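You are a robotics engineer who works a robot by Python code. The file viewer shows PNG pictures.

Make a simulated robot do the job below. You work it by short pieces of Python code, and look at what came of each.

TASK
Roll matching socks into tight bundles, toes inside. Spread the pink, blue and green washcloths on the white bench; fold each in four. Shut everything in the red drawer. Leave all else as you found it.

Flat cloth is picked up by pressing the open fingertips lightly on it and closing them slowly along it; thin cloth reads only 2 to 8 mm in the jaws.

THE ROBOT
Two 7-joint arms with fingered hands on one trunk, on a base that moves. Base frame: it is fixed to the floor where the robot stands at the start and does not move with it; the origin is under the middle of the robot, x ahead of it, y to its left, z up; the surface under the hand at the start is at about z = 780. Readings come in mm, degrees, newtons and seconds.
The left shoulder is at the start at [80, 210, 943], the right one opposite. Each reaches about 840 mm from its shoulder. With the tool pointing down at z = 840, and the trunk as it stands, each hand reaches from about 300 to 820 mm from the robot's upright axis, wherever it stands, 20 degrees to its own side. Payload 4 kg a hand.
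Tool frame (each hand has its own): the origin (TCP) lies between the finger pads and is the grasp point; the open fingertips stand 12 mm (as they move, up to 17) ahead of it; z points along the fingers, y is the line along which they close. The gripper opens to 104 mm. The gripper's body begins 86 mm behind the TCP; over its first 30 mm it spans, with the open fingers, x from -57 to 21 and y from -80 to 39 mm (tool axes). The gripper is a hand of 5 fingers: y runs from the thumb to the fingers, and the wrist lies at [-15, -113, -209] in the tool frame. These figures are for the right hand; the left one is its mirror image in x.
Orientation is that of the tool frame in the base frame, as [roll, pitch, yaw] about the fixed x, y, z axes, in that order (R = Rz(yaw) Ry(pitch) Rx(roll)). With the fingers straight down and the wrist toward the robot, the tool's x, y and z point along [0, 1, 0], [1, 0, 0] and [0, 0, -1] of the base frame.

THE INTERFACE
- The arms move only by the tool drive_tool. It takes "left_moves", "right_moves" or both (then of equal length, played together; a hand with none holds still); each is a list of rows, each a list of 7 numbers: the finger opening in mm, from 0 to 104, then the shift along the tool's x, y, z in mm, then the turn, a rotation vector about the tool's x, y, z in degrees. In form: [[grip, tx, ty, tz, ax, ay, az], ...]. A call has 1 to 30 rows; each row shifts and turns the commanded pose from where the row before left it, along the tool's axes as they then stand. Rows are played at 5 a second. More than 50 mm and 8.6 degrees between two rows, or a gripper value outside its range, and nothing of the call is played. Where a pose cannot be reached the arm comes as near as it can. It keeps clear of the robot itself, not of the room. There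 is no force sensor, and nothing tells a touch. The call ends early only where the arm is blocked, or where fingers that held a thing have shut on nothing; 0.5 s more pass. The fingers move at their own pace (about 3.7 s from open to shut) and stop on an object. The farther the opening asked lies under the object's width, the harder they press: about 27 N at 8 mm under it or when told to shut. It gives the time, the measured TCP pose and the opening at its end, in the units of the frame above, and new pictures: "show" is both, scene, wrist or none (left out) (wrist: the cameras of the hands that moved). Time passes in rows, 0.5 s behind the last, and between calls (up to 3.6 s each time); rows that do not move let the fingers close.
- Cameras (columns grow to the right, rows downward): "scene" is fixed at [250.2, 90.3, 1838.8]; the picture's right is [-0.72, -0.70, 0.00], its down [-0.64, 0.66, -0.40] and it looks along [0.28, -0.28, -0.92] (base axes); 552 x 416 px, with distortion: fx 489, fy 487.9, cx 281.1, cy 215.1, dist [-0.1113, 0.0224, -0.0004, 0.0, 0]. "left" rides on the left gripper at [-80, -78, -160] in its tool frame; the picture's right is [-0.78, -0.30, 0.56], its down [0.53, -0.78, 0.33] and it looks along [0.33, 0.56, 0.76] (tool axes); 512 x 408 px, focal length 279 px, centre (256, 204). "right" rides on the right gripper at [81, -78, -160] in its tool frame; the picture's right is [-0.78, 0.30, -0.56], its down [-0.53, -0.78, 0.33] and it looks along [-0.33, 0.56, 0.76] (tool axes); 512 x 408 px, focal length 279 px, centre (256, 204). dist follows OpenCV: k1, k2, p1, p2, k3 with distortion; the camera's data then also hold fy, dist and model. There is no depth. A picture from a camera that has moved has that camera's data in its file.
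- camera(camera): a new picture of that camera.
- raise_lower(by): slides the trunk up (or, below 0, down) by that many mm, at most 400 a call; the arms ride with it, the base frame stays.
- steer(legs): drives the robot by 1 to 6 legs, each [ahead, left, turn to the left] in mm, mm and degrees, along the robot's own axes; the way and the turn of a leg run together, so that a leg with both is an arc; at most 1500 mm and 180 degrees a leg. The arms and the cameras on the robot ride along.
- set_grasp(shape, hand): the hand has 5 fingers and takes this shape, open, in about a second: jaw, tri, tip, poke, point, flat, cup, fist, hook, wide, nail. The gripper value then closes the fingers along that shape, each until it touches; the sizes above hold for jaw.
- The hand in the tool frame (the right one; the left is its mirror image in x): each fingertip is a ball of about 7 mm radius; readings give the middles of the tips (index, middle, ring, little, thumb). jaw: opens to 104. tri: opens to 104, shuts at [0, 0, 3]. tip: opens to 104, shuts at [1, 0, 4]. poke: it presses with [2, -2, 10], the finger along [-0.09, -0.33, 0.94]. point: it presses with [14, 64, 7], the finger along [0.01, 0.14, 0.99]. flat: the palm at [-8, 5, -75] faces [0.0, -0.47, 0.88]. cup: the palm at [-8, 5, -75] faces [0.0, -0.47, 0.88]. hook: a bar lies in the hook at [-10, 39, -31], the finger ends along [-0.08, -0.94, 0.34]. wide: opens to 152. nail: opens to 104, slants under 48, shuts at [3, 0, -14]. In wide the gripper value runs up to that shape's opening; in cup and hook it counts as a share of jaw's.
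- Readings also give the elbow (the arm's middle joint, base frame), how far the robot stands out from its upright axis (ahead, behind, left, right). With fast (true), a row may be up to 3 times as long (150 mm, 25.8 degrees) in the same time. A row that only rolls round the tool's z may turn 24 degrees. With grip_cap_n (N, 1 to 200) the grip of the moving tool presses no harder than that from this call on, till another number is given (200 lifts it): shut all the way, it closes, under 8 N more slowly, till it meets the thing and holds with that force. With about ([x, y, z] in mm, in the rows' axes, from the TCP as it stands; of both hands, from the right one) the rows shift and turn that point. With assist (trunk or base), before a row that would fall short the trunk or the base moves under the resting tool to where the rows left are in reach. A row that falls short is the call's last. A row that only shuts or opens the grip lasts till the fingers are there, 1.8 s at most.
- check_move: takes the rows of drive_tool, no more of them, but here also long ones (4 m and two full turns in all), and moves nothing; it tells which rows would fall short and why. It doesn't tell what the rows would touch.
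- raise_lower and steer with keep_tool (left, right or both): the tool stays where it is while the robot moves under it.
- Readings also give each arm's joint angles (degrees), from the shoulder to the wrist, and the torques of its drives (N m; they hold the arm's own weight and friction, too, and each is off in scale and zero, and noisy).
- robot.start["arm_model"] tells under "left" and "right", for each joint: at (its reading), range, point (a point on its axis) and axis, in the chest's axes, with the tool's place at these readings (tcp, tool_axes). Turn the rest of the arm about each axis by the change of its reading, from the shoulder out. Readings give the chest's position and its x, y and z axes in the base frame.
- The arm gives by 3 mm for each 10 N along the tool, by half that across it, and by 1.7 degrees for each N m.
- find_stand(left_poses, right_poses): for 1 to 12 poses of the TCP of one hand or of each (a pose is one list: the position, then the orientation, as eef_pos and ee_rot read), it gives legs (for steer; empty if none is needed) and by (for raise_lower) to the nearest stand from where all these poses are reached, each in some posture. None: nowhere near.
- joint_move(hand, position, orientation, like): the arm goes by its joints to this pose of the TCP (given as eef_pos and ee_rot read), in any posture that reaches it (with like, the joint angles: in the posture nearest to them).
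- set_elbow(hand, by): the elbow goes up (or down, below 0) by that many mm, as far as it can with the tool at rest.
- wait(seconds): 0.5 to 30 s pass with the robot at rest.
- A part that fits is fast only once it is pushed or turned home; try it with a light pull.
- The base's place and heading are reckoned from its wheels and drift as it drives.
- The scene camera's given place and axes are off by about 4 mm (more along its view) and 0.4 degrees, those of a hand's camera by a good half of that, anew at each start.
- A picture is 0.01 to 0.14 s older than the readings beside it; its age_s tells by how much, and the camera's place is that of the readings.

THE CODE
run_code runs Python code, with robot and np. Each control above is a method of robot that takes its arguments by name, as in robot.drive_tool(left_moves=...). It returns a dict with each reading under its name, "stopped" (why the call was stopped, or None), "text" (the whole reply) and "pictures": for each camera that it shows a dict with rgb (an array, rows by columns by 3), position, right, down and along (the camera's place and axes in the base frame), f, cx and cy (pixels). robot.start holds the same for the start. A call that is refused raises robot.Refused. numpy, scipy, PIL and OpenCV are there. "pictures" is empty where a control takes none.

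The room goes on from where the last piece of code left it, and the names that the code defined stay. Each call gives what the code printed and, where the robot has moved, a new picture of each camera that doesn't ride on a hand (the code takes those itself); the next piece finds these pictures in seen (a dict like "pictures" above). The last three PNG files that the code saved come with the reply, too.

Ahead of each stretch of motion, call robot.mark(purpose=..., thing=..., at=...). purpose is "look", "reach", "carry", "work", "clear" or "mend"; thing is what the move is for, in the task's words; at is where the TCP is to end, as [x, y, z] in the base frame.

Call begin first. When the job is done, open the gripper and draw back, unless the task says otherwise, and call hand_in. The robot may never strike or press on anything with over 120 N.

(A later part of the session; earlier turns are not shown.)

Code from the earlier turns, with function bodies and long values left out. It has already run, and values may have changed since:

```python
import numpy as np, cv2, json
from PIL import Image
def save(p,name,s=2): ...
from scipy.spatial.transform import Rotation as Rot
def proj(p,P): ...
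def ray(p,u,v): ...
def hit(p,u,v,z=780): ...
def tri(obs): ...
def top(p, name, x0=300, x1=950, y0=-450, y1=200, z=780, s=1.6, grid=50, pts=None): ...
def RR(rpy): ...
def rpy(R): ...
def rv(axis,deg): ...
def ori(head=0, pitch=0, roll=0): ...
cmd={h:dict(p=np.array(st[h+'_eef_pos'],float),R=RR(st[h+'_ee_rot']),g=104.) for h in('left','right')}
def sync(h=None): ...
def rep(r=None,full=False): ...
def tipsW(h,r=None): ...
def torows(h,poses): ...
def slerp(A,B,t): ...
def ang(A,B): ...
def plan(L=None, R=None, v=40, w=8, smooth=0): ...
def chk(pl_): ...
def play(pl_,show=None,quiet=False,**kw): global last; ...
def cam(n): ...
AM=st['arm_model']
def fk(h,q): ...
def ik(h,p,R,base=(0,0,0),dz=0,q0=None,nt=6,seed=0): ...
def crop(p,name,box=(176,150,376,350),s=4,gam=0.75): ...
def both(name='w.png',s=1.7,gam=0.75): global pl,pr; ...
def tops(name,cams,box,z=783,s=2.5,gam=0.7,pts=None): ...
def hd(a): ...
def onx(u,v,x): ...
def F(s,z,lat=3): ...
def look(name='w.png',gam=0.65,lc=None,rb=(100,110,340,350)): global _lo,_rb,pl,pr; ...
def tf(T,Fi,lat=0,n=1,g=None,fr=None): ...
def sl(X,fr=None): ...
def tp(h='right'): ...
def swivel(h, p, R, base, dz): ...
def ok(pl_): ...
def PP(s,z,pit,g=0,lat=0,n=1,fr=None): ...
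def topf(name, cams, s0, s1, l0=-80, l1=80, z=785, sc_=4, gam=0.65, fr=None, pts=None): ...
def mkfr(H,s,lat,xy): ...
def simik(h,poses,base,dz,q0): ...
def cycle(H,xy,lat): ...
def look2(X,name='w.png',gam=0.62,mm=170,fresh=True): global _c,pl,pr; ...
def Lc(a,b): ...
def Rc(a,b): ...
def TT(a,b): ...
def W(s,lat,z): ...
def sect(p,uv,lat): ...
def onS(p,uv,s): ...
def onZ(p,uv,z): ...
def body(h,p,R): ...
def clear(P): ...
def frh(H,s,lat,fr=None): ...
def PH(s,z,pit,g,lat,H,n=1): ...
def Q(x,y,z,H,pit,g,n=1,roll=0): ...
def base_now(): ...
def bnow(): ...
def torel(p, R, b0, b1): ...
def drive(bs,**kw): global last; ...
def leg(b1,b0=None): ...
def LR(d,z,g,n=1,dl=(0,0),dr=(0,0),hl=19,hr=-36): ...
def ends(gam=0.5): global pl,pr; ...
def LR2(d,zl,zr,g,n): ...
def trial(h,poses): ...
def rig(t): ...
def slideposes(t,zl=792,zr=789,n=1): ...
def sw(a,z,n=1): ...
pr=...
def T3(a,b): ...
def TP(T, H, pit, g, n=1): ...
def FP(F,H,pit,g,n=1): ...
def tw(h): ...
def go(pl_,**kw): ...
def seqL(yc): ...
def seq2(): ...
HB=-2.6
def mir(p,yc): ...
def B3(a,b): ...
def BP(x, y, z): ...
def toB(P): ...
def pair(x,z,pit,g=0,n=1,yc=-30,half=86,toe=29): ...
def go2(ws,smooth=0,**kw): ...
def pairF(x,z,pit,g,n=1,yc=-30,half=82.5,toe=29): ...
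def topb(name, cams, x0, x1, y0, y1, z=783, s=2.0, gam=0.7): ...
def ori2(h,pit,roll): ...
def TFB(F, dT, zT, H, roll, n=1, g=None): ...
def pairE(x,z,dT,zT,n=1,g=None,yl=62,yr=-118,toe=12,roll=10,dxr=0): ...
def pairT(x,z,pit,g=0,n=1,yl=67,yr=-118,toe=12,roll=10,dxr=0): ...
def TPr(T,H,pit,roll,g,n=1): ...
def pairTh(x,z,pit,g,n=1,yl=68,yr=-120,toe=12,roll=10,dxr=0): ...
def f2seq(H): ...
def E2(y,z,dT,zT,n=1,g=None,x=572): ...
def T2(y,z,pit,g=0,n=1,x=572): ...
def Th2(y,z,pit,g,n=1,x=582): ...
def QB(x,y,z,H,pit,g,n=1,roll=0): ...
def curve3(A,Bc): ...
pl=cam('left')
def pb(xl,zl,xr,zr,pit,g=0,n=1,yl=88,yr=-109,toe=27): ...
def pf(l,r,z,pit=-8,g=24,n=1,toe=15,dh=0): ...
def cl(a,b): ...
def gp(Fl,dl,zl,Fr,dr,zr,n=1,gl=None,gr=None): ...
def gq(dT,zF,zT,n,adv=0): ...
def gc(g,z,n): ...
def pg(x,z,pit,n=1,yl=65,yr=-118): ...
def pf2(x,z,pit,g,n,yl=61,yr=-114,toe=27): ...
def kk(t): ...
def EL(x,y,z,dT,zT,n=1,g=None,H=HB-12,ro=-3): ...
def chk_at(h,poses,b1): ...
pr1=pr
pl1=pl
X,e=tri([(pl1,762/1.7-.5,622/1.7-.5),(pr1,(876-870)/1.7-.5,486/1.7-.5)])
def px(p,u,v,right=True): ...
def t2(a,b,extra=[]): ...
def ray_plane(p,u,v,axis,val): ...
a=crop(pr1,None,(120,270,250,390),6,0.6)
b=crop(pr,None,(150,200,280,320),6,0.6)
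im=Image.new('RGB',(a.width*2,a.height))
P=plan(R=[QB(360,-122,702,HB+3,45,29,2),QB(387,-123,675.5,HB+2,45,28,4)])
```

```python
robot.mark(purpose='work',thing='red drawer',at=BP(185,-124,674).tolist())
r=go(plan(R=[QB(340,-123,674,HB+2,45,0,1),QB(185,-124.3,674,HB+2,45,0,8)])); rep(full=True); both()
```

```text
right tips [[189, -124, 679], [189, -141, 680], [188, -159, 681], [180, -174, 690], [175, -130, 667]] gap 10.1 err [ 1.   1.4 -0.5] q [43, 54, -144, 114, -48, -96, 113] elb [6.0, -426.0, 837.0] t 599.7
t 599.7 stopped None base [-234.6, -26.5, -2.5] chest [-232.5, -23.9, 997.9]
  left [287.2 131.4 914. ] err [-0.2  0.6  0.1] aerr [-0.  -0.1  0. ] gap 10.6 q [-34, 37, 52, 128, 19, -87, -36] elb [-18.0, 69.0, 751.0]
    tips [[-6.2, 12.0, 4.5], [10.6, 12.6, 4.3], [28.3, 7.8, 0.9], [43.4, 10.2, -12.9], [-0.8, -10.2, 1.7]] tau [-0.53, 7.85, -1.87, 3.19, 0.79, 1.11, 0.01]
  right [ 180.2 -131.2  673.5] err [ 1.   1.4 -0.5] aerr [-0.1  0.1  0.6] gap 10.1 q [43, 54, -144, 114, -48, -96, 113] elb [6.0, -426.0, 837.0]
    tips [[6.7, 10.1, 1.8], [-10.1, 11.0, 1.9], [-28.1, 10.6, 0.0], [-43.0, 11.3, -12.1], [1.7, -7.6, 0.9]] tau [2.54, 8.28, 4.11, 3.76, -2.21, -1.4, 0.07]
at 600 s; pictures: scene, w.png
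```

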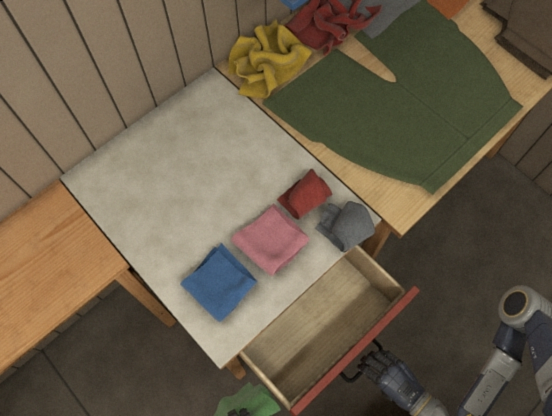

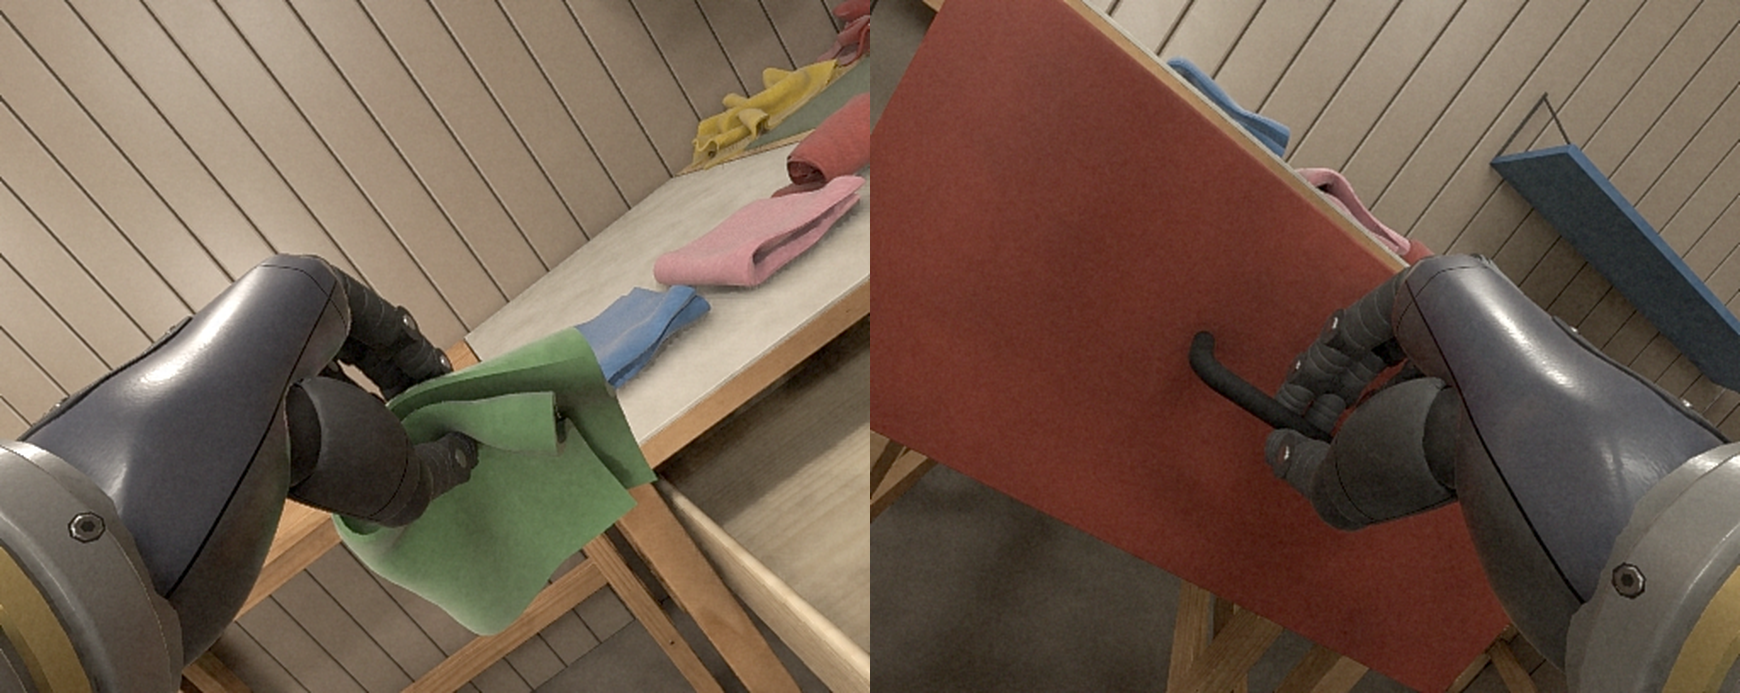

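```python
robot.mark(purpose='work',thing='red drawer',at=BP(85,-124,674).tolist())
P=plan(R=[QB(85,-124,674,HB+2,45,0,10)]); print(ok(P))
for x in(150,115,85):
    r=go(plan(R=[QB(x,-124,674,HB+2,45,0,3)]))
    e=np.array(r['right_eef_pos'])-cmd['right']['p']
    if e[0]>4 or r['stopped']: print('resists',e); break
rep(full=True); both(); ps=cam('scene'); crop(ps,'z.png',(220,230,470,416),5,0.7)
```

```text
right hand would fall short: row 3, 4, 5, 6, 7, 8, 9, 10 (row 3: joint 3 at its end (1 is at the shoulder); short by 9.0 mm and 0.0 degrees; another posture of the arm reaches the last pose; with assist the robot looks for a place from which the rows are in reach)
right fingertips at the last pose, as now bent (base frame): [[88.0, -122.0, 679.0], [88.0, -138.0, 680.0], [87.0, -156.0, 682.0], [78.0, -171.0, 690.0], [74.0, -127.0, 667.0]]
False
right hand would fall short: row 2, 3 (row 2: joint 3 at its end (1 is at the shoulder); short by 5.0 mm and 0.0 degrees; another posture of the arm reaches the last pose; with assist the robot looks for a place from which the rows are in reach)
right fingertips at the last pose, as now bent (base frame): [[154.0, -125.0, 679.0], [154.0, -141.0, 680.0], [152.0, -159.0, 682.0], [144.0, -174.0, 690.0], [140.0, -130.0, 668.0]]
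Traceback (most recent call last):
  File "code228", line 4, in <module>
    r=go(plan(R=[QB(x,-124,674,HB+2,45,0,3)]))
  File "code135", line 8, in go
    if not ok(pl_): raise RuntimeError('not in reach')
                    ^^^^^^^^^^^^^^^^^^^^^^^^^^^^^^^^^^
RuntimeError: not in reach
at 600 s; pictures: scene
```

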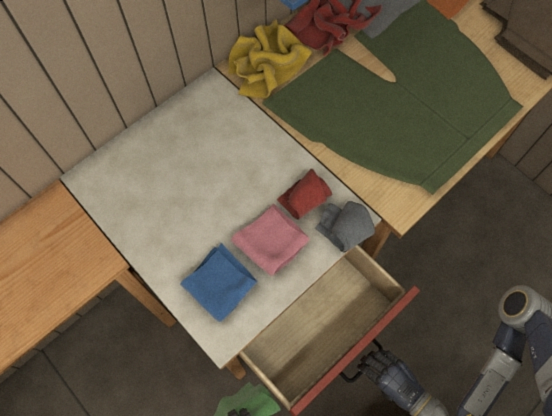

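```python
ps=cam('scene'); crop(ps,'z.png',(225,235,435,416),6,0.7)
pl=cam('left'); crop(pl,'z2.png',(362,230,512,408),6,0.6)
```

```text
at 600 s; pictures: z.png, z2.png
```

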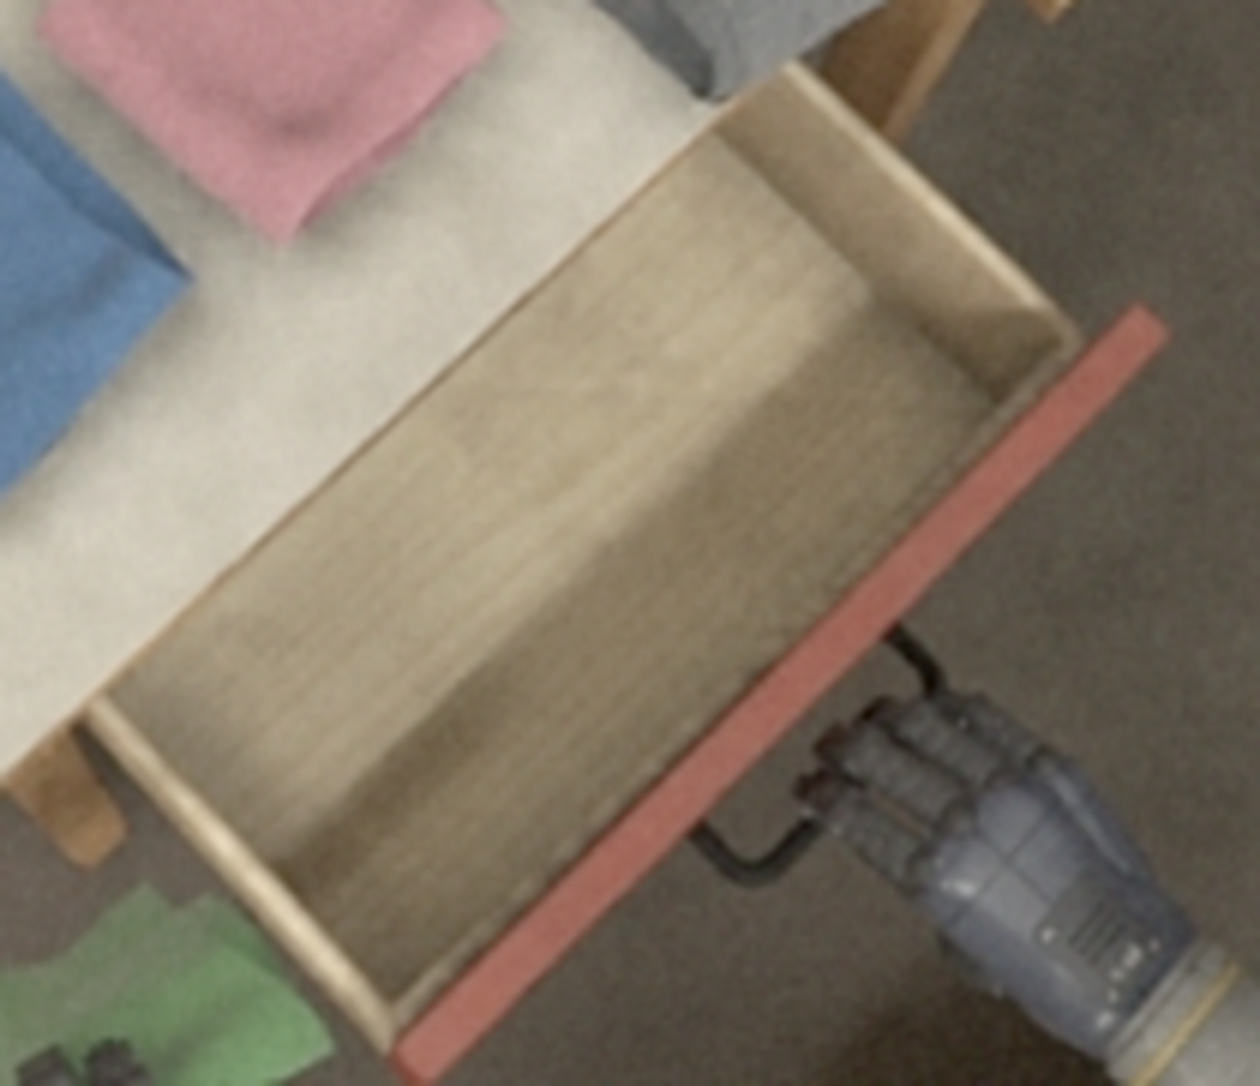

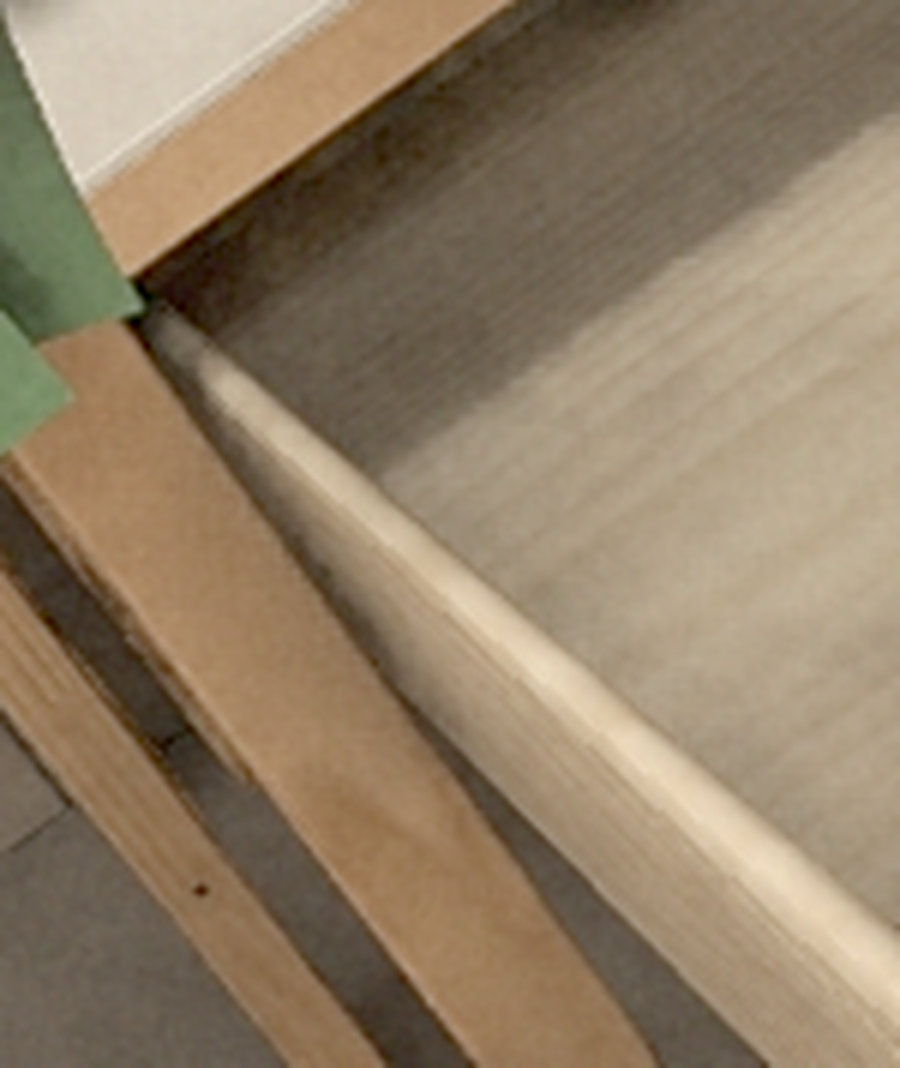

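```python
def S(u,v,z): return np.round(toB(hit(ps,225+u/6-.5,235+v/6-.5,z)))
def Lz(u,v,z): return np.round(toB(hit(pl,362+u/6-.5,230+v/6-.5,z)))
print('front top: ',S(1140,302,752),S(1170,333,752),S(392,1052,752),S(430,1085,752))
for z in(752,730,715,700): print(z,'right rim in/out',S(1062,340,z),S(1080,335,z),S(785,72,z),'left rim in/out',S(400,1003,z),S(378,1040,z),S(108,700,z),'Lcam left rim',Lz(600,655,z),Lz(565,690,z))
for z in(570,580,590,600): print(z,'floor right',S(995,400,z),S(718,135,z),'back',Lz(230,335,z),Lz(450,170,z),Lz(680,0,z))
print('bench corner',S(0,780,780),S(715,120,780))
```

```text
front top:  [ 250. -323.  752.] [ 234. -322.  752.] [249.  73. 752.] [232.  71. 752.]
752 right rim in/out [ 261. -289.  752.] [ 257. -296.  752.] [ 409. -291.  752.] left rim in/out [260.  60. 752.] [256.  74. 752.] [409.  65. 752.] Lcam left rim [290.  62. 752.] [289.  69. 752.]
730 right rim in/out [ 261. -297.  730.] [ 257. -304.  730.] [ 412. -298.  730.] left rim in/out [260.  59. 730.] [256.  73. 730.] [412.  64. 730.] Lcam left rim [309.  57. 730.] [307.  65. 730.]
715 right rim in/out [ 261. -303.  715.] [ 258. -309.  715.] [ 414. -304.  715.] left rim in/out [260.  58. 715.] [256.  73. 715.] [414.  63. 715.] Lcam left rim [321.  54. 715.] [320.  62. 715.]
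700 right rim in/out [ 261. -308.  700.] [ 258. -315.  700.] [ 417. -309.  700.] left rim in/out [260.  58. 700.] [256.  73. 700.] [416.  63. 700.] Lcam left rim [333.  50. 700.] [332.  59. 700.]
570 floor right [ 266. -313.  570.] [ 436. -312.  570.] back [601.  18. 570.] [603. -74. 570.] [ 605. -167.  570.]
580 floor right [ 265. -309.  580.] [ 434. -309.  580.] back [589.  20. 580.] [591. -69. 580.] [ 592. -160.  580.]
590 floor right [ 265. -306.  590.] [ 433. -305.  590.] back [577.  22. 590.] [579. -65. 590.] [ 580. -153.  590.]
600 floor right [ 265. -303.  600.] [ 431. -302.  600.] back [565.  25. 600.] [567. -60. 600.] [ 568. -146.  600.]
bench corner [409. 112. 780.] [ 409. -247.  780.]
at 600 s; pictures: none, as the robot has not moved
```

```python
for pit in(36,28,55,62):
    P=plan(R=[QB(140,-124,674,HB+2,pit,0,4),QB(85,-124,674,HB+2,pit,0,5)]); print(pit,ok(P))
```

```text
right hand would fall short: row 5, 6, 7, 8, 9 (row 5: joint 3 at its end (1 is at the shoulder); short by 5.0 mm and 0.0 degrees; another posture of the arm reaches the last pose; with assist the robot looks for a place from which the rows are in reach)
right fingertips at the last pose, as now bent (base frame): [[90.0, -122.0, 677.0], [90.0, -138.0, 679.0], [88.0, -156.0, 680.0], [81.0, -171.0, 690.0], [74.0, -127.0, 668.0]]
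36 False
right hand would fall short: row 9 (row 9: joint 3, 6 at its end (1 is at the shoulder); short by 6.0 mm and 0.0 degrees; another posture of the arm reaches the last pose; with assist the robot looks for a place from which the rows are in reach)
right fingertips at the last pose, as now bent (base frame): [[90.0, -122.0, 676.0], [90.0, -138.0, 677.0], [89.0, -156.0, 679.0], [83.0, -171.0, 690.0], [73.0, -127.0, 669.0]]
28 False
right hand would fall short: row 2, 3, 4, 5, 6, 7, 8, 9 (row 2: joint 3 at its end (1 is at the shoulder); short by 12.0 mm and 2.0 degrees; another posture of the arm reaches the last pose; with assist the robot looks for a place from which the rows are in reach)
right fingertips at the last pose, as now bent (base frame): [[88.0, -122.0, 680.0], [88.0, -138.0, 682.0], [86.0, -156.0, 683.0], [76.0, -171.0, 690.0], [76.0, -127.0, 667.0]]
55 False
right hand would fall short: row 2, 3, 4, 5, 6, 7, 8, 9 (row 2: joint 3 at its end (1 is at the shoulder); short by 11.0 mm and 4.0 degrees; another posture of the arm reaches the last pose; with assist the robot looks for a place from which the rows are in reach)
right fingertips at the last pose, as now bent (base frame): [[87.0, -122.0, 681.0], [87.0, -138.0, 682.0], [85.0, -156.0, 683.0], [74.0, -171.0, 689.0], [77.0, -127.0, 666.0]]
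62 False
at 600 s; pictures: scene
```

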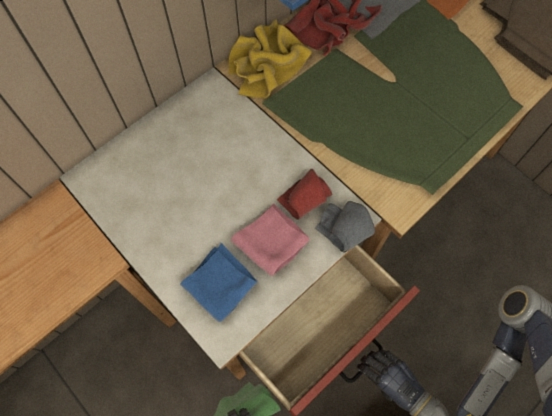

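```python
last=robot.set_elbow(hand='right',by=-90); rep()
P=plan(R=[QB(85,-124,674,HB+2,45,0,10)]); print(ok(P))
for x in(150,125,105):
    r=go(plan(R=[QB(x,-124,674,HB+2,45,0,3 if x==150 else 2)]))
    e=np.array(r['right_eef_pos'])-cmd['right']['p']
    if e[0]>3.5 or r['stopped']: print('resists',e); break
rep(full=True); both()
```

```text
t 601.3 stopped None base [-234.6, -26.5, -2.5] chest [-232.7, -24.0, 997.7]
  left [287.4 131.2 913.4] err [ 0.   0.4 -0.5] aerr [0. 0. 0.] gap 10.6 q [-34, 37, 52, 128, 19, -87, -36] elb [-18.0, 69.0, 751.0]
  right [ 180.1 -131.2  673.2] err [ 0.9  1.4 -0.8] aerr [-0.2  0.1  0.4] gap 10.3 q [70, 40, -146, 114, -63, -76, 99] elb [-110.0, -437.0, 780.0]
right hand would fall short: row 3, 4, 5, 6, 7, 8, 9, 10 (row 3: joint 3 at its end (1 is at the shoulder); short by 9.0 mm and 0.0 degrees; another posture of the arm reaches the last pose; with assist the robot looks for a place from which the rows are in reach)
right fingertips at the last pose, as now bent (base frame): [[88.0, -123.0, 679.0], [88.0, -138.0, 680.0], [87.0, -155.0, 682.0], [78.0, -171.0, 690.0], [74.0, -127.0, 667.0]]
False
right hand would fall short: row 2, 3 (row 2: joint 3 at its end (1 is at the shoulder); short by 5.0 mm and 0.0 degrees; another posture of the arm reaches the last pose; with assist the robot looks for a place from which the rows are in reach)
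right fingertips at the last pose, as now bent (base frame): [[154.0, -126.0, 679.0], [154.0, -141.0, 680.0], [152.0, -158.0, 682.0], [144.0, -174.0, 690.0], [140.0, -130.0, 668.0]]
Traceback (most recent call last):
  File "code232", line 4, in <module>
    r=go(plan(R=[QB(x,-124,674,HB+2,45,0,3 if x==150 else 2)]))
  File "code135", line 8, in go
    if not ok(pl_): raise RuntimeError('not in reach')
                    ^^^^^^^^^^^^^^^^^^^^^^^^^^^^^^^^^^
RuntimeError: not in reach
at 601 s; pictures: scene
```

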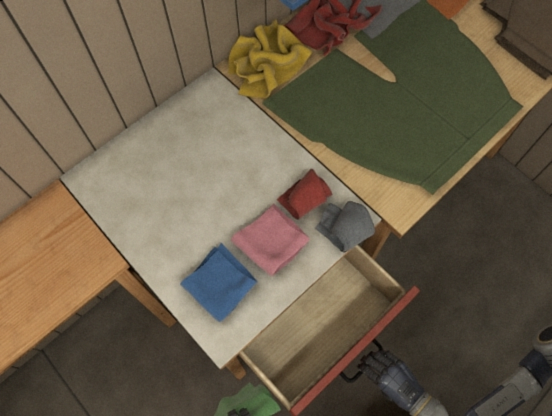

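```python
from scipy.optimize import least_squares
def selfmotion(h,pose,base,dz,j=0,vals=range(-100,106,15),q0=None):
    m=AM[h]; lo,hi=np.array(m['range']).T
    C=np.array([base[0]+2,base[1]+1.5,943.2+dz]); Bm=rv([0,0,1],base[2]); pc=Bm.T@(pose[0]-C); Rc=Bm.T@pose[1]
    q=np.array(q0,float)
    for v in vals:
        def f(x):
            a,S,_=fk(h,x); return np.r_[a-pc,np.degrees(Rot.from_matrix(S@Rc.T).as_rotvec())*3,(x[j]-v)*.5]
        s=least_squares(f,q,max_nfev=60); q=s.x
        print(v,np.round(np.linalg.norm(s.fun[:6]),1),np.round(q).astype(int),'elb',np.round(Bm@fk(h,q)[2][3]+C),'OK' if (q>lo).all() and (q<hi).all() else '')
qn=last['right_joint angles']; b0=bnow()
for x,b in((185,b0),(90,b0),(90,(-285,-26,-2.5))):
    print(x,b); selfmotion('right',QB(x,-124,674,HB+2,45,0),b,54,j=1,vals=range(70,-41,-15),q0=qn)
```

```text
185 [-234.6  -26.5   -2.5]
70 0.0 [  16   70 -150  114  -23 -113  137] elb [ 106. -338.  912.] 
55 0.0 [  42   55 -144  114  -47  -97  114] elb [  12. -423.  840.] OK
40 0.0 [  70   40 -146  114  -63  -76   99] elb [-112. -436.  779.] OK
25 0.1 [ 139   27 -180  114  -81  -40   86] elb [-283. -334.  739.] 
10 1.2 [ 138   27 -180  113  -81  -40   85] elb [-281. -333.  739.] 
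-5 2.3 [ 138   26 -180  113  -81  -41   85] elb [-280. -333.  738.] 
-20 3.5 [ 138   26 -180  113  -80  -41   84] elb [-278. -333.  737.] 
-35 4.6 [ 137   26 -180  113  -80  -42   84] elb [-276. -332.  736.] 
90 [-234.6  -26.5   -2.5]
70 0.0 [ -27   70 -160  118   27 -134  183] elb [ 103. -125.  913.] 
55 0.0 [  13   55 -155  118  -33 -131  130] elb [  81. -313.  841.] 
40 0.0 [  69   40 -168  118  -73  -96  102] elb [-103. -436.  781.] 
25 1.2 [  99   38 -180  118  -84  -79   98] elb [-201. -432.  772.] 
10 2.6 [  98   37 -180  118  -83  -79   98] elb [-200. -430.  771.] 
-5 4.1 [  98   36 -180  118  -83  -80   98] elb [-199. -428.  769.] 
-20 5.5 [  98   36 -180  117  -83  -81   97] elb [-198. -426.  767.] 
-35 6.9 [  98   35 -180  117  -83  -81   97] elb [-197. -424.  765.] 
90 (-285, -26, -2.5)
70 0.0 [   0   70 -156  116   -8 -126  151] elb [  74. -258.  913.] 
55 0.0 [  32   55 -150  116  -45 -111  118] elb [ -10. -391.  841.] 
40 0.0 [  72   40 -157  116  -68  -84  100] elb [-166. -438.  780.] 
25 0.7 [ 123   33 -180  116  -85  -55   93] elb [-319. -383.  758.] 
10 1.9 [ 123   33 -180  116  -85  -55   92] elb [-317. -382.  756.] 
-5 3.2 [ 123   32 -180  116  -84  -56   92] elb [-315. -382.  755.] 
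-20 4.5 [ 122   32 -180  116  -84  -57   91] elb [-313. -381.  754.] 
-35 5.7 [ 122   31 -180  116  -84  -57   91] elb [-311. -380.  752.]
at 601 s; pictures: none, as the robot has not moved
```

```python
b=bnow(); t=np.array([b[0],b[1]])-45*hd(HB)[:2]
r=drive([(t[0],t[1],b[2])]); rep(full=True); c=toB(cmd['right']['p']); print(c)
for x,pit in((c[0]-22,39),(c[0]-44,33)):
    r=go(plan(R=[QB(x,c[1],674,HB+2,pit,0,3)]))
    e=np.array(r['right_eef_pos'])-cmd['right']['p']
    if e[0]>3.5 or r['stopped']: print('resists',e); break
rep(full=True); both()
```

```text
[[-45.   0.   0.]] None [-278.2, -20.7, -2.2] 603.0
t 603.0 stopped None base [-278.2, -20.7, -2.2] chest [-276.4, -22.8, 997.6]
  left [243.3 132.8 913.9] err [0. 0. 0.] aerr [0. 0. 0.] gap 10.6 q [-34, 37, 52, 128, 19, -87, -36] elb [-62.0, 71.0, 751.0]
    tips [[-6.2, 12.0, 4.5], [10.6, 12.6, 4.3], [28.3, 7.8, 0.9], [43.4, 10.2, -12.9], [-0.8, -10.2, 1.7]] tau [-0.57, 8.34, -1.79, 3.56, 0.79, 1.06, 0.0]
  right [ 136.4 -131.   669.8] err [0. 0. 0.] aerr [0. 0. 0.] gap 5.9 q [70, 40, -146, 113, -63, -76, 100] elb [-154.0, -435.0, 780.0]
    tips [[7.8, 4.9, 2.2], [-9.9, 5.3, 0.9], [-28.1, 6.8, -0.9], [-43.1, 8.3, -12.0], [0.7, -6.9, 1.6]] tau [0.49, 4.55, 7.36, 8.07, -5.69, -0.68, 0.29]
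[ 142.2 -124.7  669.8]
   right tips [[121, -124, 669], [119, -140, 670], [120, -158, 674], [115, -172, 684], [112, -129, 664]] gap 4.2 err [ 1.8  0.  -5.5] q [67, 42, -147, 118, -56, -81, 96] elb [-142.0, -438.0, 786.0] t 604.2
   right tips [[98, -125, 669], [97, -138, 669], [99, -157, 673], [95, -170, 683], [90, -127, 664]] gap 4.4 err [ 1.5  0.7 -6.1] q [65, 44, -147, 123, -49, -85, 94] elb [-132.0, -441.0, 792.0] t 605.4
t 605.4 stopped None base [-278.3, -20.7, -2.2] chest [-276.2, -22.6, 997.5]
  left [243.1 133.2 913.6] err [-0.2  0.4 -0.3] aerr [0. 0. 0.] gap 10.6 q [-34, 37, 52, 128, 19, -87, -36] elb [-62.0, 71.0, 751.0]
    tips [[-6.2, 12.0, 4.5], [10.6, 12.6, 4.3], [28.3, 7.8, 0.9], [43.4, 10.2, -12.9], [-0.8, -10.2, 1.7]] tau [-0.28, 9.01, -2.51, 3.56, 0.8, 1.04, -0.01]
  right [  93.9 -128.3  667.9] err [ 1.5  0.7 -6.1] aerr [-0.3 -0.1  0.2] gap 4.4 q [65, 44, -147, 123, -49, -85, 94] elb [-132.0, -441.0, 792.0]
    tips [[2.9, 4.3, 1.6], [-9.5, 3.5, 0.8], [-28.4, 7.1, -1.1], [-42.2, 9.1, -12.2], [1.2, -5.7, 0.8]] tau [0.53, 4.38, 7.08, 8.64, -5.9, -0.7, 0.25]
at 605 s; pictures: scene, w.png
```

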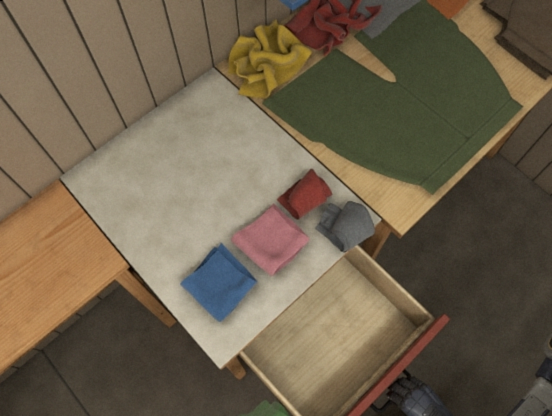

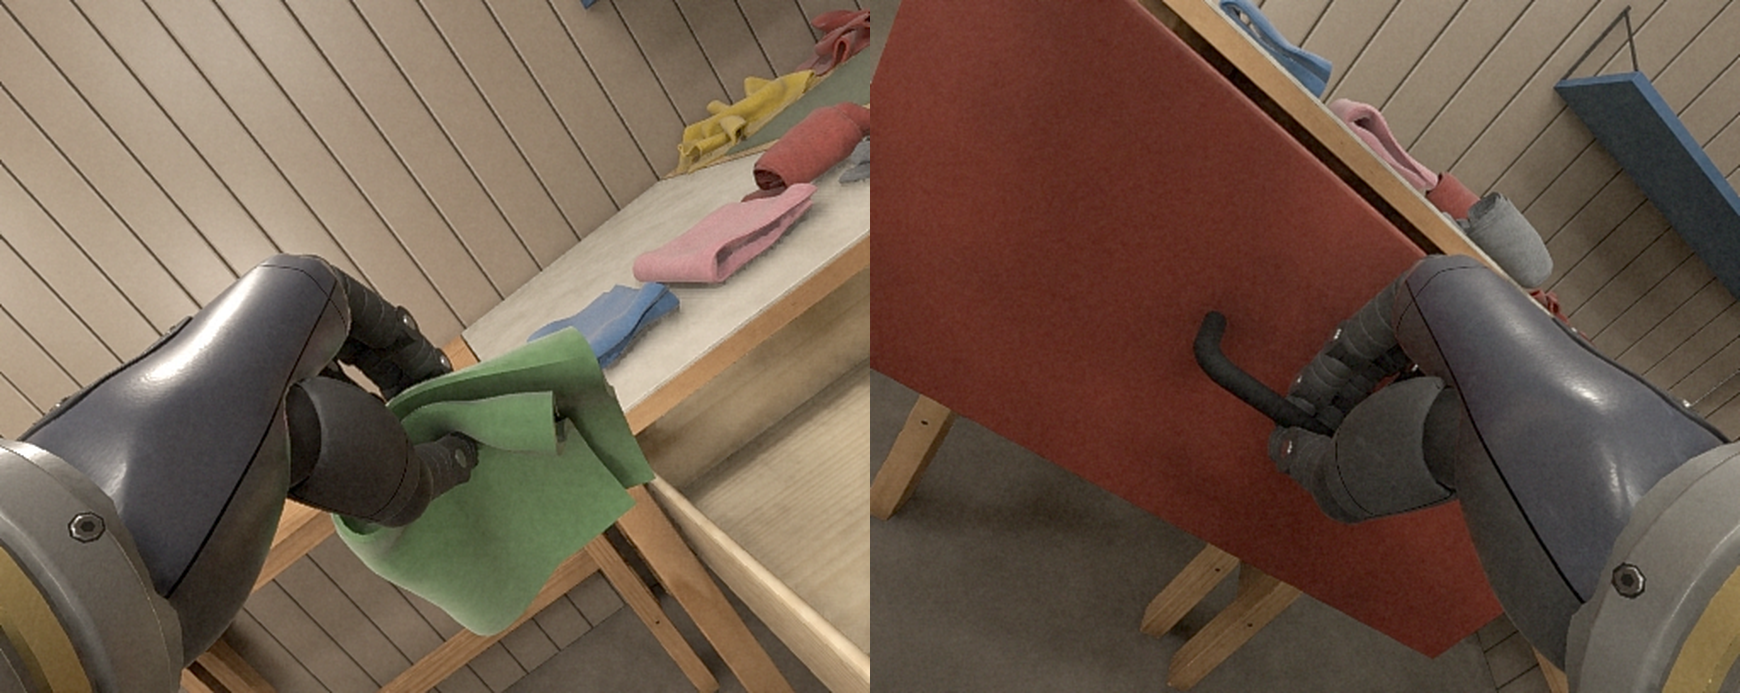

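```python
robot.mark(purpose='clear',thing='red drawer',at=BP(150,-215,850).tolist())
c=toB(np.array(last['right_eef_pos'])); print(c)
P1=plan(R=[QB(c[0]-1,c[1],669,HB+2,33,25,5),QB(c[0]-14,c[1],692,HB+3,29,25,3),QB(c[0]-14,c[1]-15,745,HB+5,24,28,2),QB(c[0]-8,c[1]-45,800,HB+6,20,36,2),QB(150,-215,850,HB+8,18,50,3)])
print(ok(P1),clear(P1))
```

```text
[  99.6 -123.9  667.9]
right hand would fall short: row 11, 12, 13, 14, 15 (row 11: the arm would meet the robot's body; short by 12.0 mm and 1.0 degrees; another posture of the arm reaches the last pose; with assist the robot looks for a place from which the rows are in reach)
right fingertips at the last pose, as now bent (base frame): [[144.0, -217.0, 849.0], [144.0, -230.0, 850.0], [148.0, -248.0, 853.0], [148.0, -262.0, 864.0], [133.0, -220.0, 847.0]]
False [243, 244, 245, 245, 246, 239, 233, 227, 210, 198, 194, 195, 199, 207, 219]
at 605 s; pictures: scene
```

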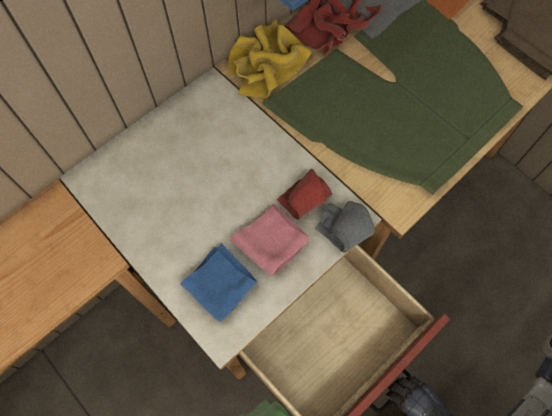

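```python
base_=[QB(c[0]-1,c[1],669,HB+2,33,25,5),QB(c[0]-13,c[1],692,HB+3,29,25,3)]
V={'a':[QB(88,-150,740,HB+14,20,28,2),QB(92,-200,790,HB+22,12,36,2),QB(170,-250,850,HB+28,10,50,3),QB(330,-275,880,HB+30,12,70,3)],
   'b':[QB(88,-170,735,HB+8,22,28,2),QB(92,-250,785,HB+10,14,36,2),QB(170,-290,850,HB+18,10,50,3),QB(330,-275,880,HB+30,12,70,3)],
   'c':[QB(88,-135,740,HB+12,16,28,2),QB(95,-160,785,HB+20,6,36,2),QB(170,-210,830,HB+28,6,50,3),QB(330,-275,880,HB+30,12,70,3)]}
for k_,v in V.items():
    P1=plan(R=base_+v); print(k_,ok(P1),min(clear(P1)))
```

```text
right hand would fall short: row 11, 12 (row 11: the arm would meet the robot's body; short by 12.0 mm and 2.0 degrees; another posture of the arm reaches the last pose; with assist the robot looks for a place from which the rows are in reach)
right fingertips at the last pose, as now bent (base frame): [[319.0, -284.0, 880.0], [324.0, -296.0, 880.0], [334.0, -311.0, 883.0], [341.0, -324.0, 894.0], [310.0, -291.0, 878.0]]
a False 220
right hand would fall short: row 11, 12, 13 (row 11: the arm would meet the robot's body; short by 15.0 mm and 1.0 degrees; another posture of the arm reaches the last pose; with assist the robot looks for a place from which the rows are in reach)
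right fingertips at the last pose, as now bent (base frame): [[319.0, -284.0, 879.0], [324.0, -296.0, 880.0], [334.0, -311.0, 883.0], [340.0, -323.0, 894.0], [310.0, -291.0, 878.0]]
b False 224
c True 193
at 605 s; pictures: scene
```

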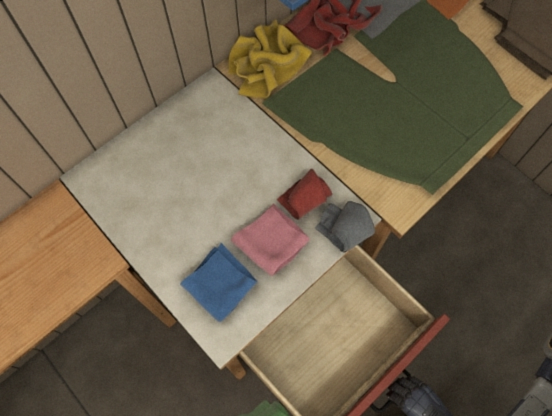

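```python
P1=plan(R=base_+V['c']); go(P1,grip_cap_n=10); rep(); both()
ps=cam('scene')
topb('t.png',[pr,ps],100,560,-360,110,z=580,s=1.6)
```

```text
right tips [[350, -265, 885], [357, -281, 886], [366, -295, 890], [371, -310, 902], [279, -308, 869]] gap 68.8 err [-1.7  0.1  0.6] q [53, 77, -60, 84, 77, -68, -6] elb [-58.0, -483.0, 920.0] t 609.9
t 609.9 stopped None base [-278.3, -20.7, -2.2] chest [-277.4, -23.1, 998.4]
  left [242.1 132.7 914.2] err [-1.2 -0.1  0.3] aerr [-0.  -0.1 -0.1] gap 10.6 q [-34, 37, 52, 128, 20, -87, -36] elb [-64.0, 71.0, 751.0]
  right [ 315.5 -289.6  880.6] err [-1.7  0.1  0.6] aerr [-0.1 -0.2 -0.2] gap 68.8 q [53, 77, -60, 84, 77, -68, -6] elb [-58.0, -483.0, 920.0]
at 610 s; pictures: scene, w.png, t.png
```

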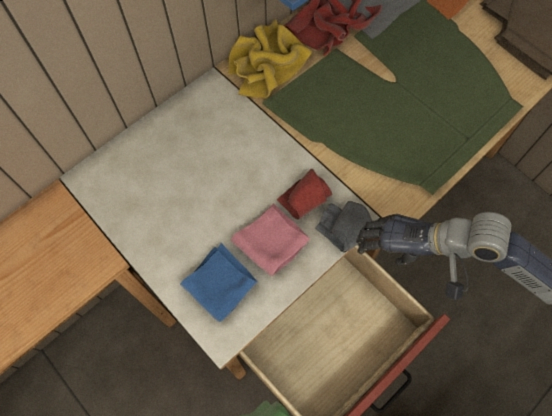

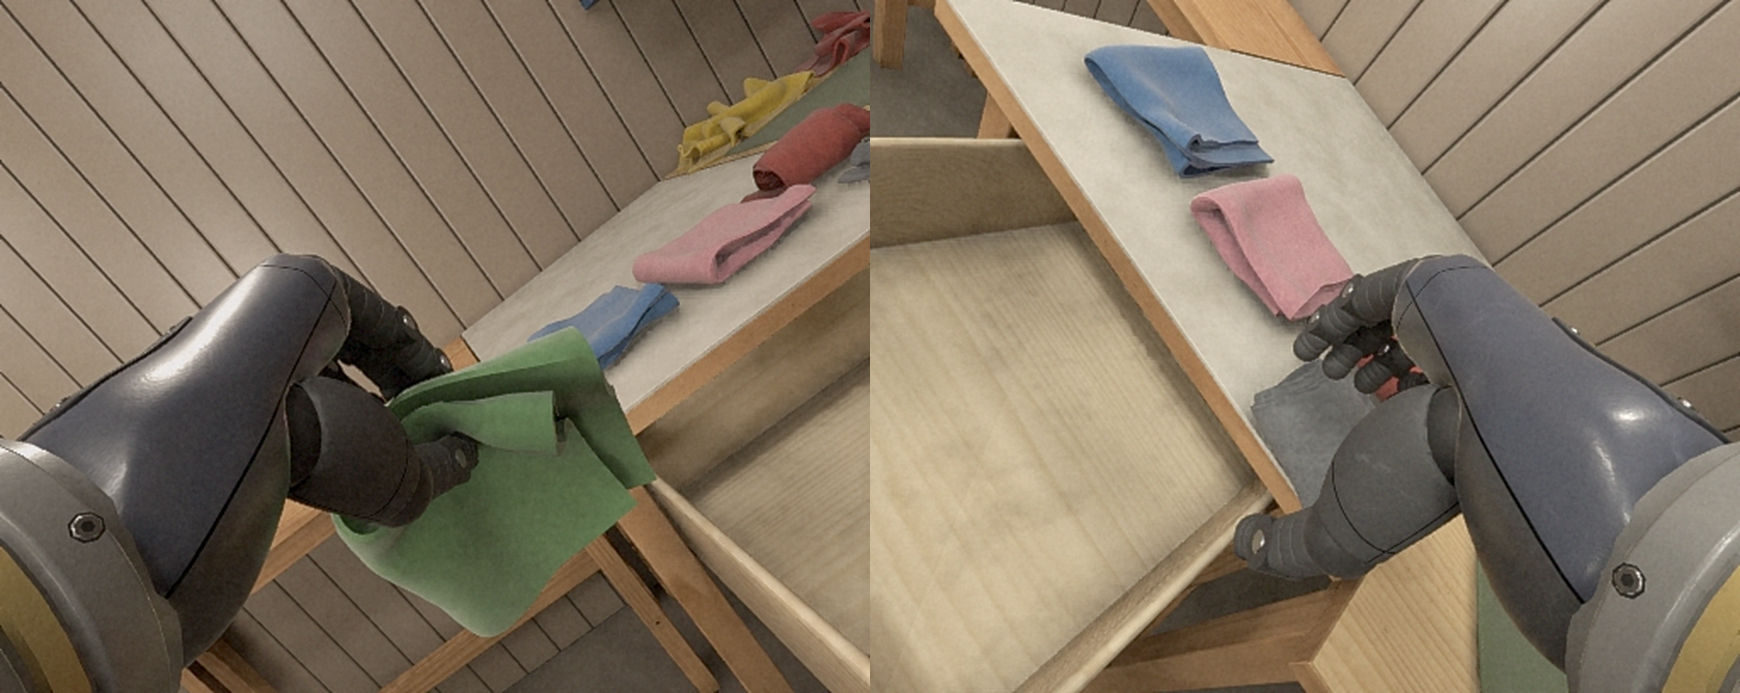

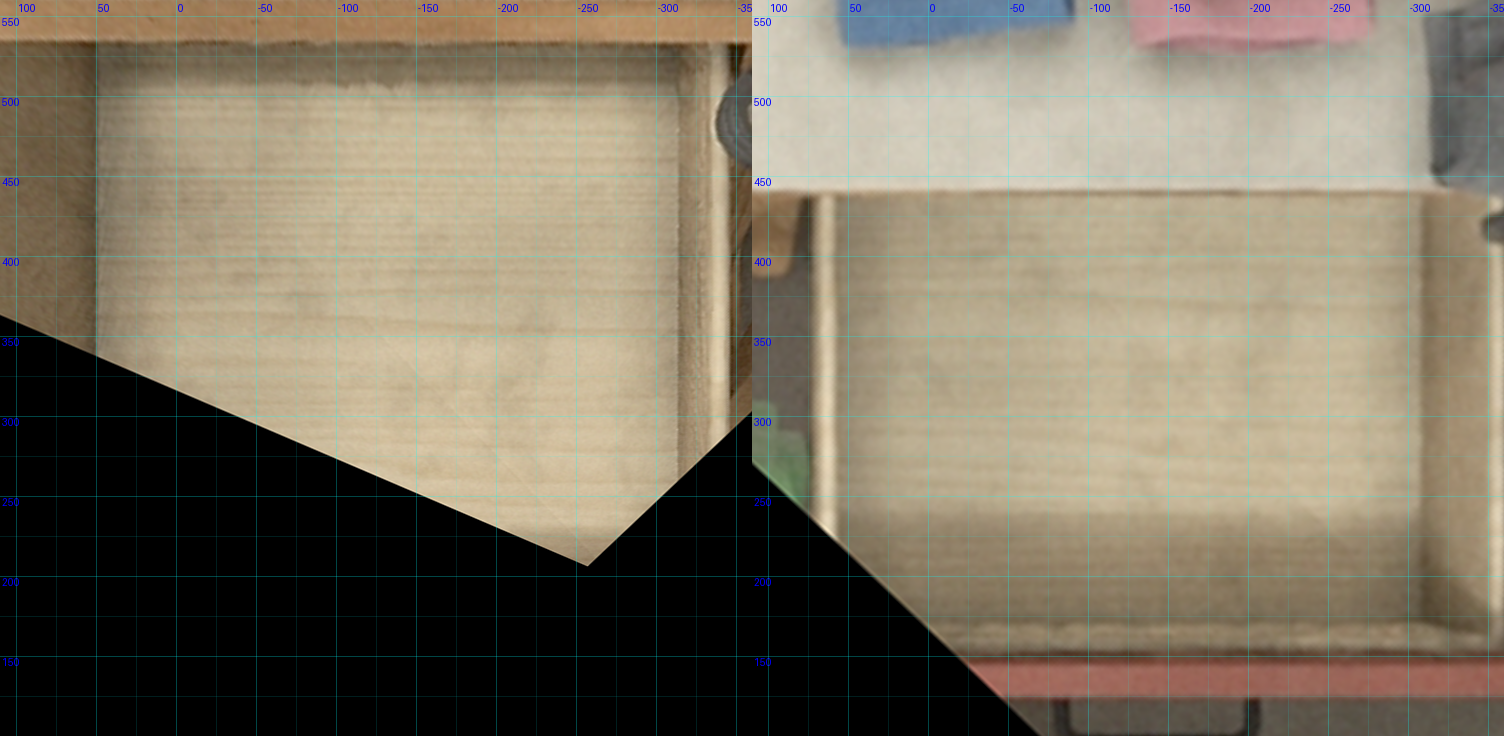

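```python
a=crop(pl,None,(372,190,512,320),6,0.6); b=crop(pr,None,(90,110,260,310),3.9,0.6)
im=Image.new('RGB',(a.width+b.width,a.height)); im.paste(a,(0,0)); im.paste(b,(a.width,0)); im.save('z.png')
ims=[]
for z in(570,580,590):
    topb('tmp.png',[pl,pr],440,580,-180,70,z=z,s=2); ims.append(Image.open('tmp.png').copy())
im=Image.new('RGB',(ims[0].width,sum(i.height for i in ims)))
for k_,i in enumerate(ims): im.paste(i,(0,k_*i.height))
im.save('t.png'); import os; os.remove('tmp.png')
print(toB(pl['position']),toB(pr['position']))
```

```text
[ 55.6 113.2 981.2] [ 193.7 -259.4 1019.7]
at 610 s; pictures: z.png, t.png
```

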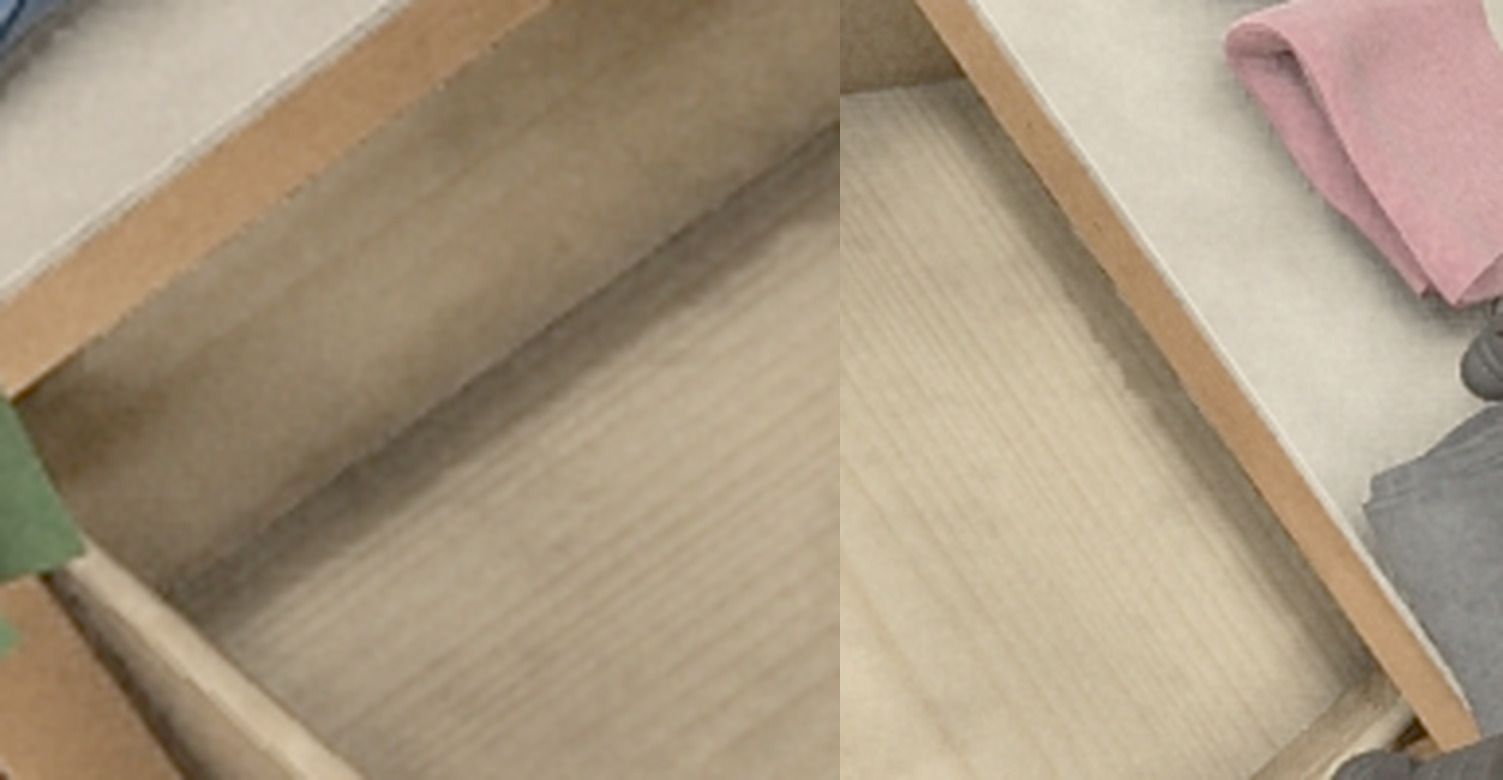

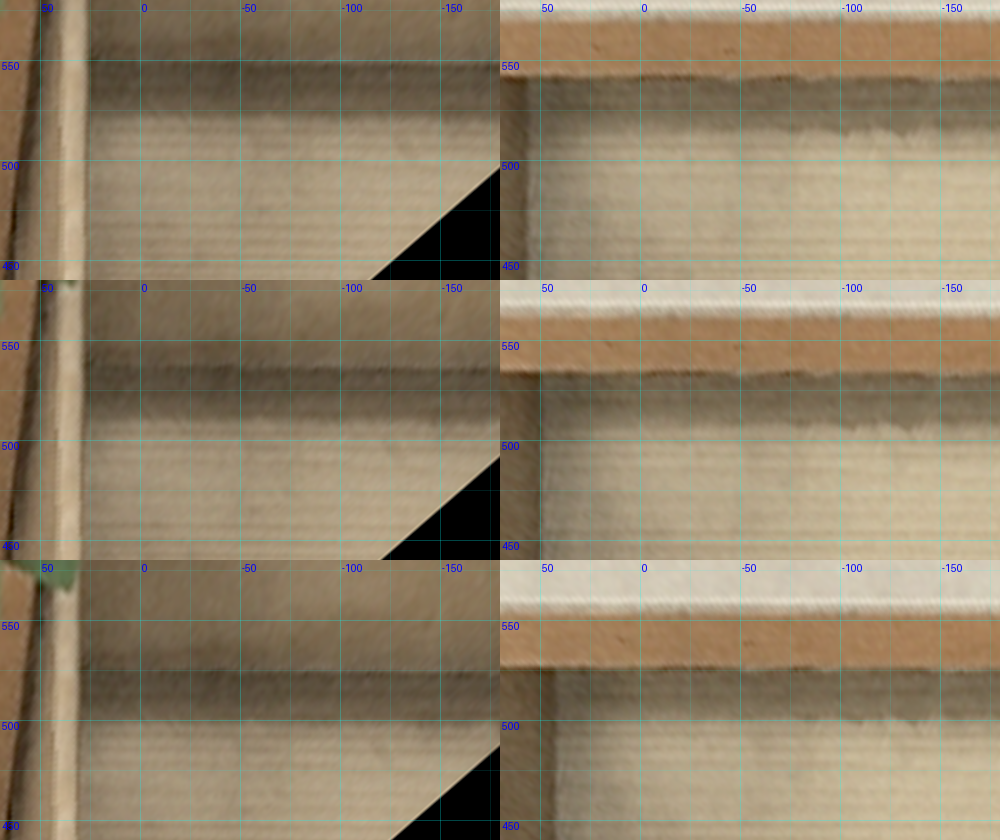

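```python
BOX={'panel':((127,146),(-325,65),(565,752)),'infront':((146,160),(-320,58),(565,705)),'wl':((146,540),(48,60),(565,705)),'wr':((146,540),(-324,-312),(565,705)),
     'slab':((397,1026),(-385,113),(755,780)),'back':((530,545),(-320,58),(565,705)),'floor':((146,540),(-320,58),(560,583))}
def hand2(h,p,R,g,elb=None):
    sg=1 if h=='right' else -1; a=g/2+7
    S=[('tip',(x,a,z),7.5) for x,z in((6,4),(-11,4),(-28,0),(-43,-14))]+[('thumb',(0,-a,2),7.5),('thumb',(0,-max(a+8,24+g*.33),-22),10),('thumb',(2,-50,-62),20)]
    S+=[('fing',(x,32+g*.31,-28),10) for x in(8,-12,-30,-46)]+[('knuck',(x,34+g*.08,-68),16) for x in(6,-18,-42)]
    S+=[('palm',(-16,2,-88),40),('palm',(-15,-38,-120),42),('flange',(-15,-72,-153),39),('flange',(-15,-93,-181),40),('wrist',(-15,-114,-209),47),('cam',(81,-78,-160),28),('cam',(45,-82,-165),12)]
    o=[(n,np.asarray(p)+R@(np.array(c)*[sg,1,1]),r) for n,c,r in S]
    if elb is not None:
        w=np.asarray(p)+R@np.array([-15*sg,-114,-209]); o+=[('arm',w+(np.asarray(elb)-w)*t,42) for t in np.linspace(.15,1,8)]
    return o
def room(h,p,R,g,elb=None,skip=()):
    best=[]
    for n,c,r in hand2(h,p,R,g,elb):
        c=toB(c)
        for k_,b in BOX.items():
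            if k_ in skip: continue
            d=np.linalg.norm([max(b[i][0]-c[i],0,c[i]-b[i][1]) for i in range(3)])-r
            best.append((round(float(d)),n,k_))
    return min(best)
def rooms(P,h,elb=None,skip=('floor',)): return [room(h,*w[:3],elb,skip) for w in P[h]]
robot.mark(purpose='carry',thing='green washcloth',at=BP(335,-26,800).tolist())
Ls=[QB(290,60,895,HB-14,30,0),QB(330,-24,840,HB-10,16,0),QB(335,-26,800,HB-10,12,0)]
P=plan(L=Ls,v=30,smooth=1); print(clear(P),rooms(P,'left'))
go(P); rep(); both()
```

```text
[323, 294, 266, 238, 210, 183, 158, 140, 138, 143] [(172, 'thumb', 'panel'), (167, 'thumb', 'panel'), (155, 'tip', 'slab'), (141, 'tip', 'slab'), (125, 'tip', 'slab'), (108, 'tip', 'slab'), (91, 'tip', 'slab'), (74, 'tip', 'slab'), (59, 'tip', 'slab'), (47, 'tip', 'slab')]
   left tips [[342, -50, 800], [346, -33, 800], [345, -17, 802], [347, -2, 816], [321, -39, 796]] gap 7.7 err [-0.7 -0.   1.2] q [-47, 51, 36, 86, -27, -77, -8] elb [-53.0, 8.0, 797.0] t 612.5
t 612.5 stopped None base [-278.3, -20.7, -2.2] chest [-277.0, -23.6, 997.1]
  left [332.8 -41.2 801.2] err [-0.7 -0.   1.2] aerr [ 0.3 -0.2 -0. ] gap 7.7 q [-47, 51, 36, 86, -27, -77, -8] elb [-53.0, 8.0, 797.0]
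  right [ 315.9 -289.8  880.8] err [-1.3 -0.1  0.8] aerr [-0.1 -0.  -0.2] gap 68.8 q [53, 77, -60, 84, 77, -68, -6] elb [-57.0, -483.0, 920.0]
at 613 s; pictures: scene, w.png
```

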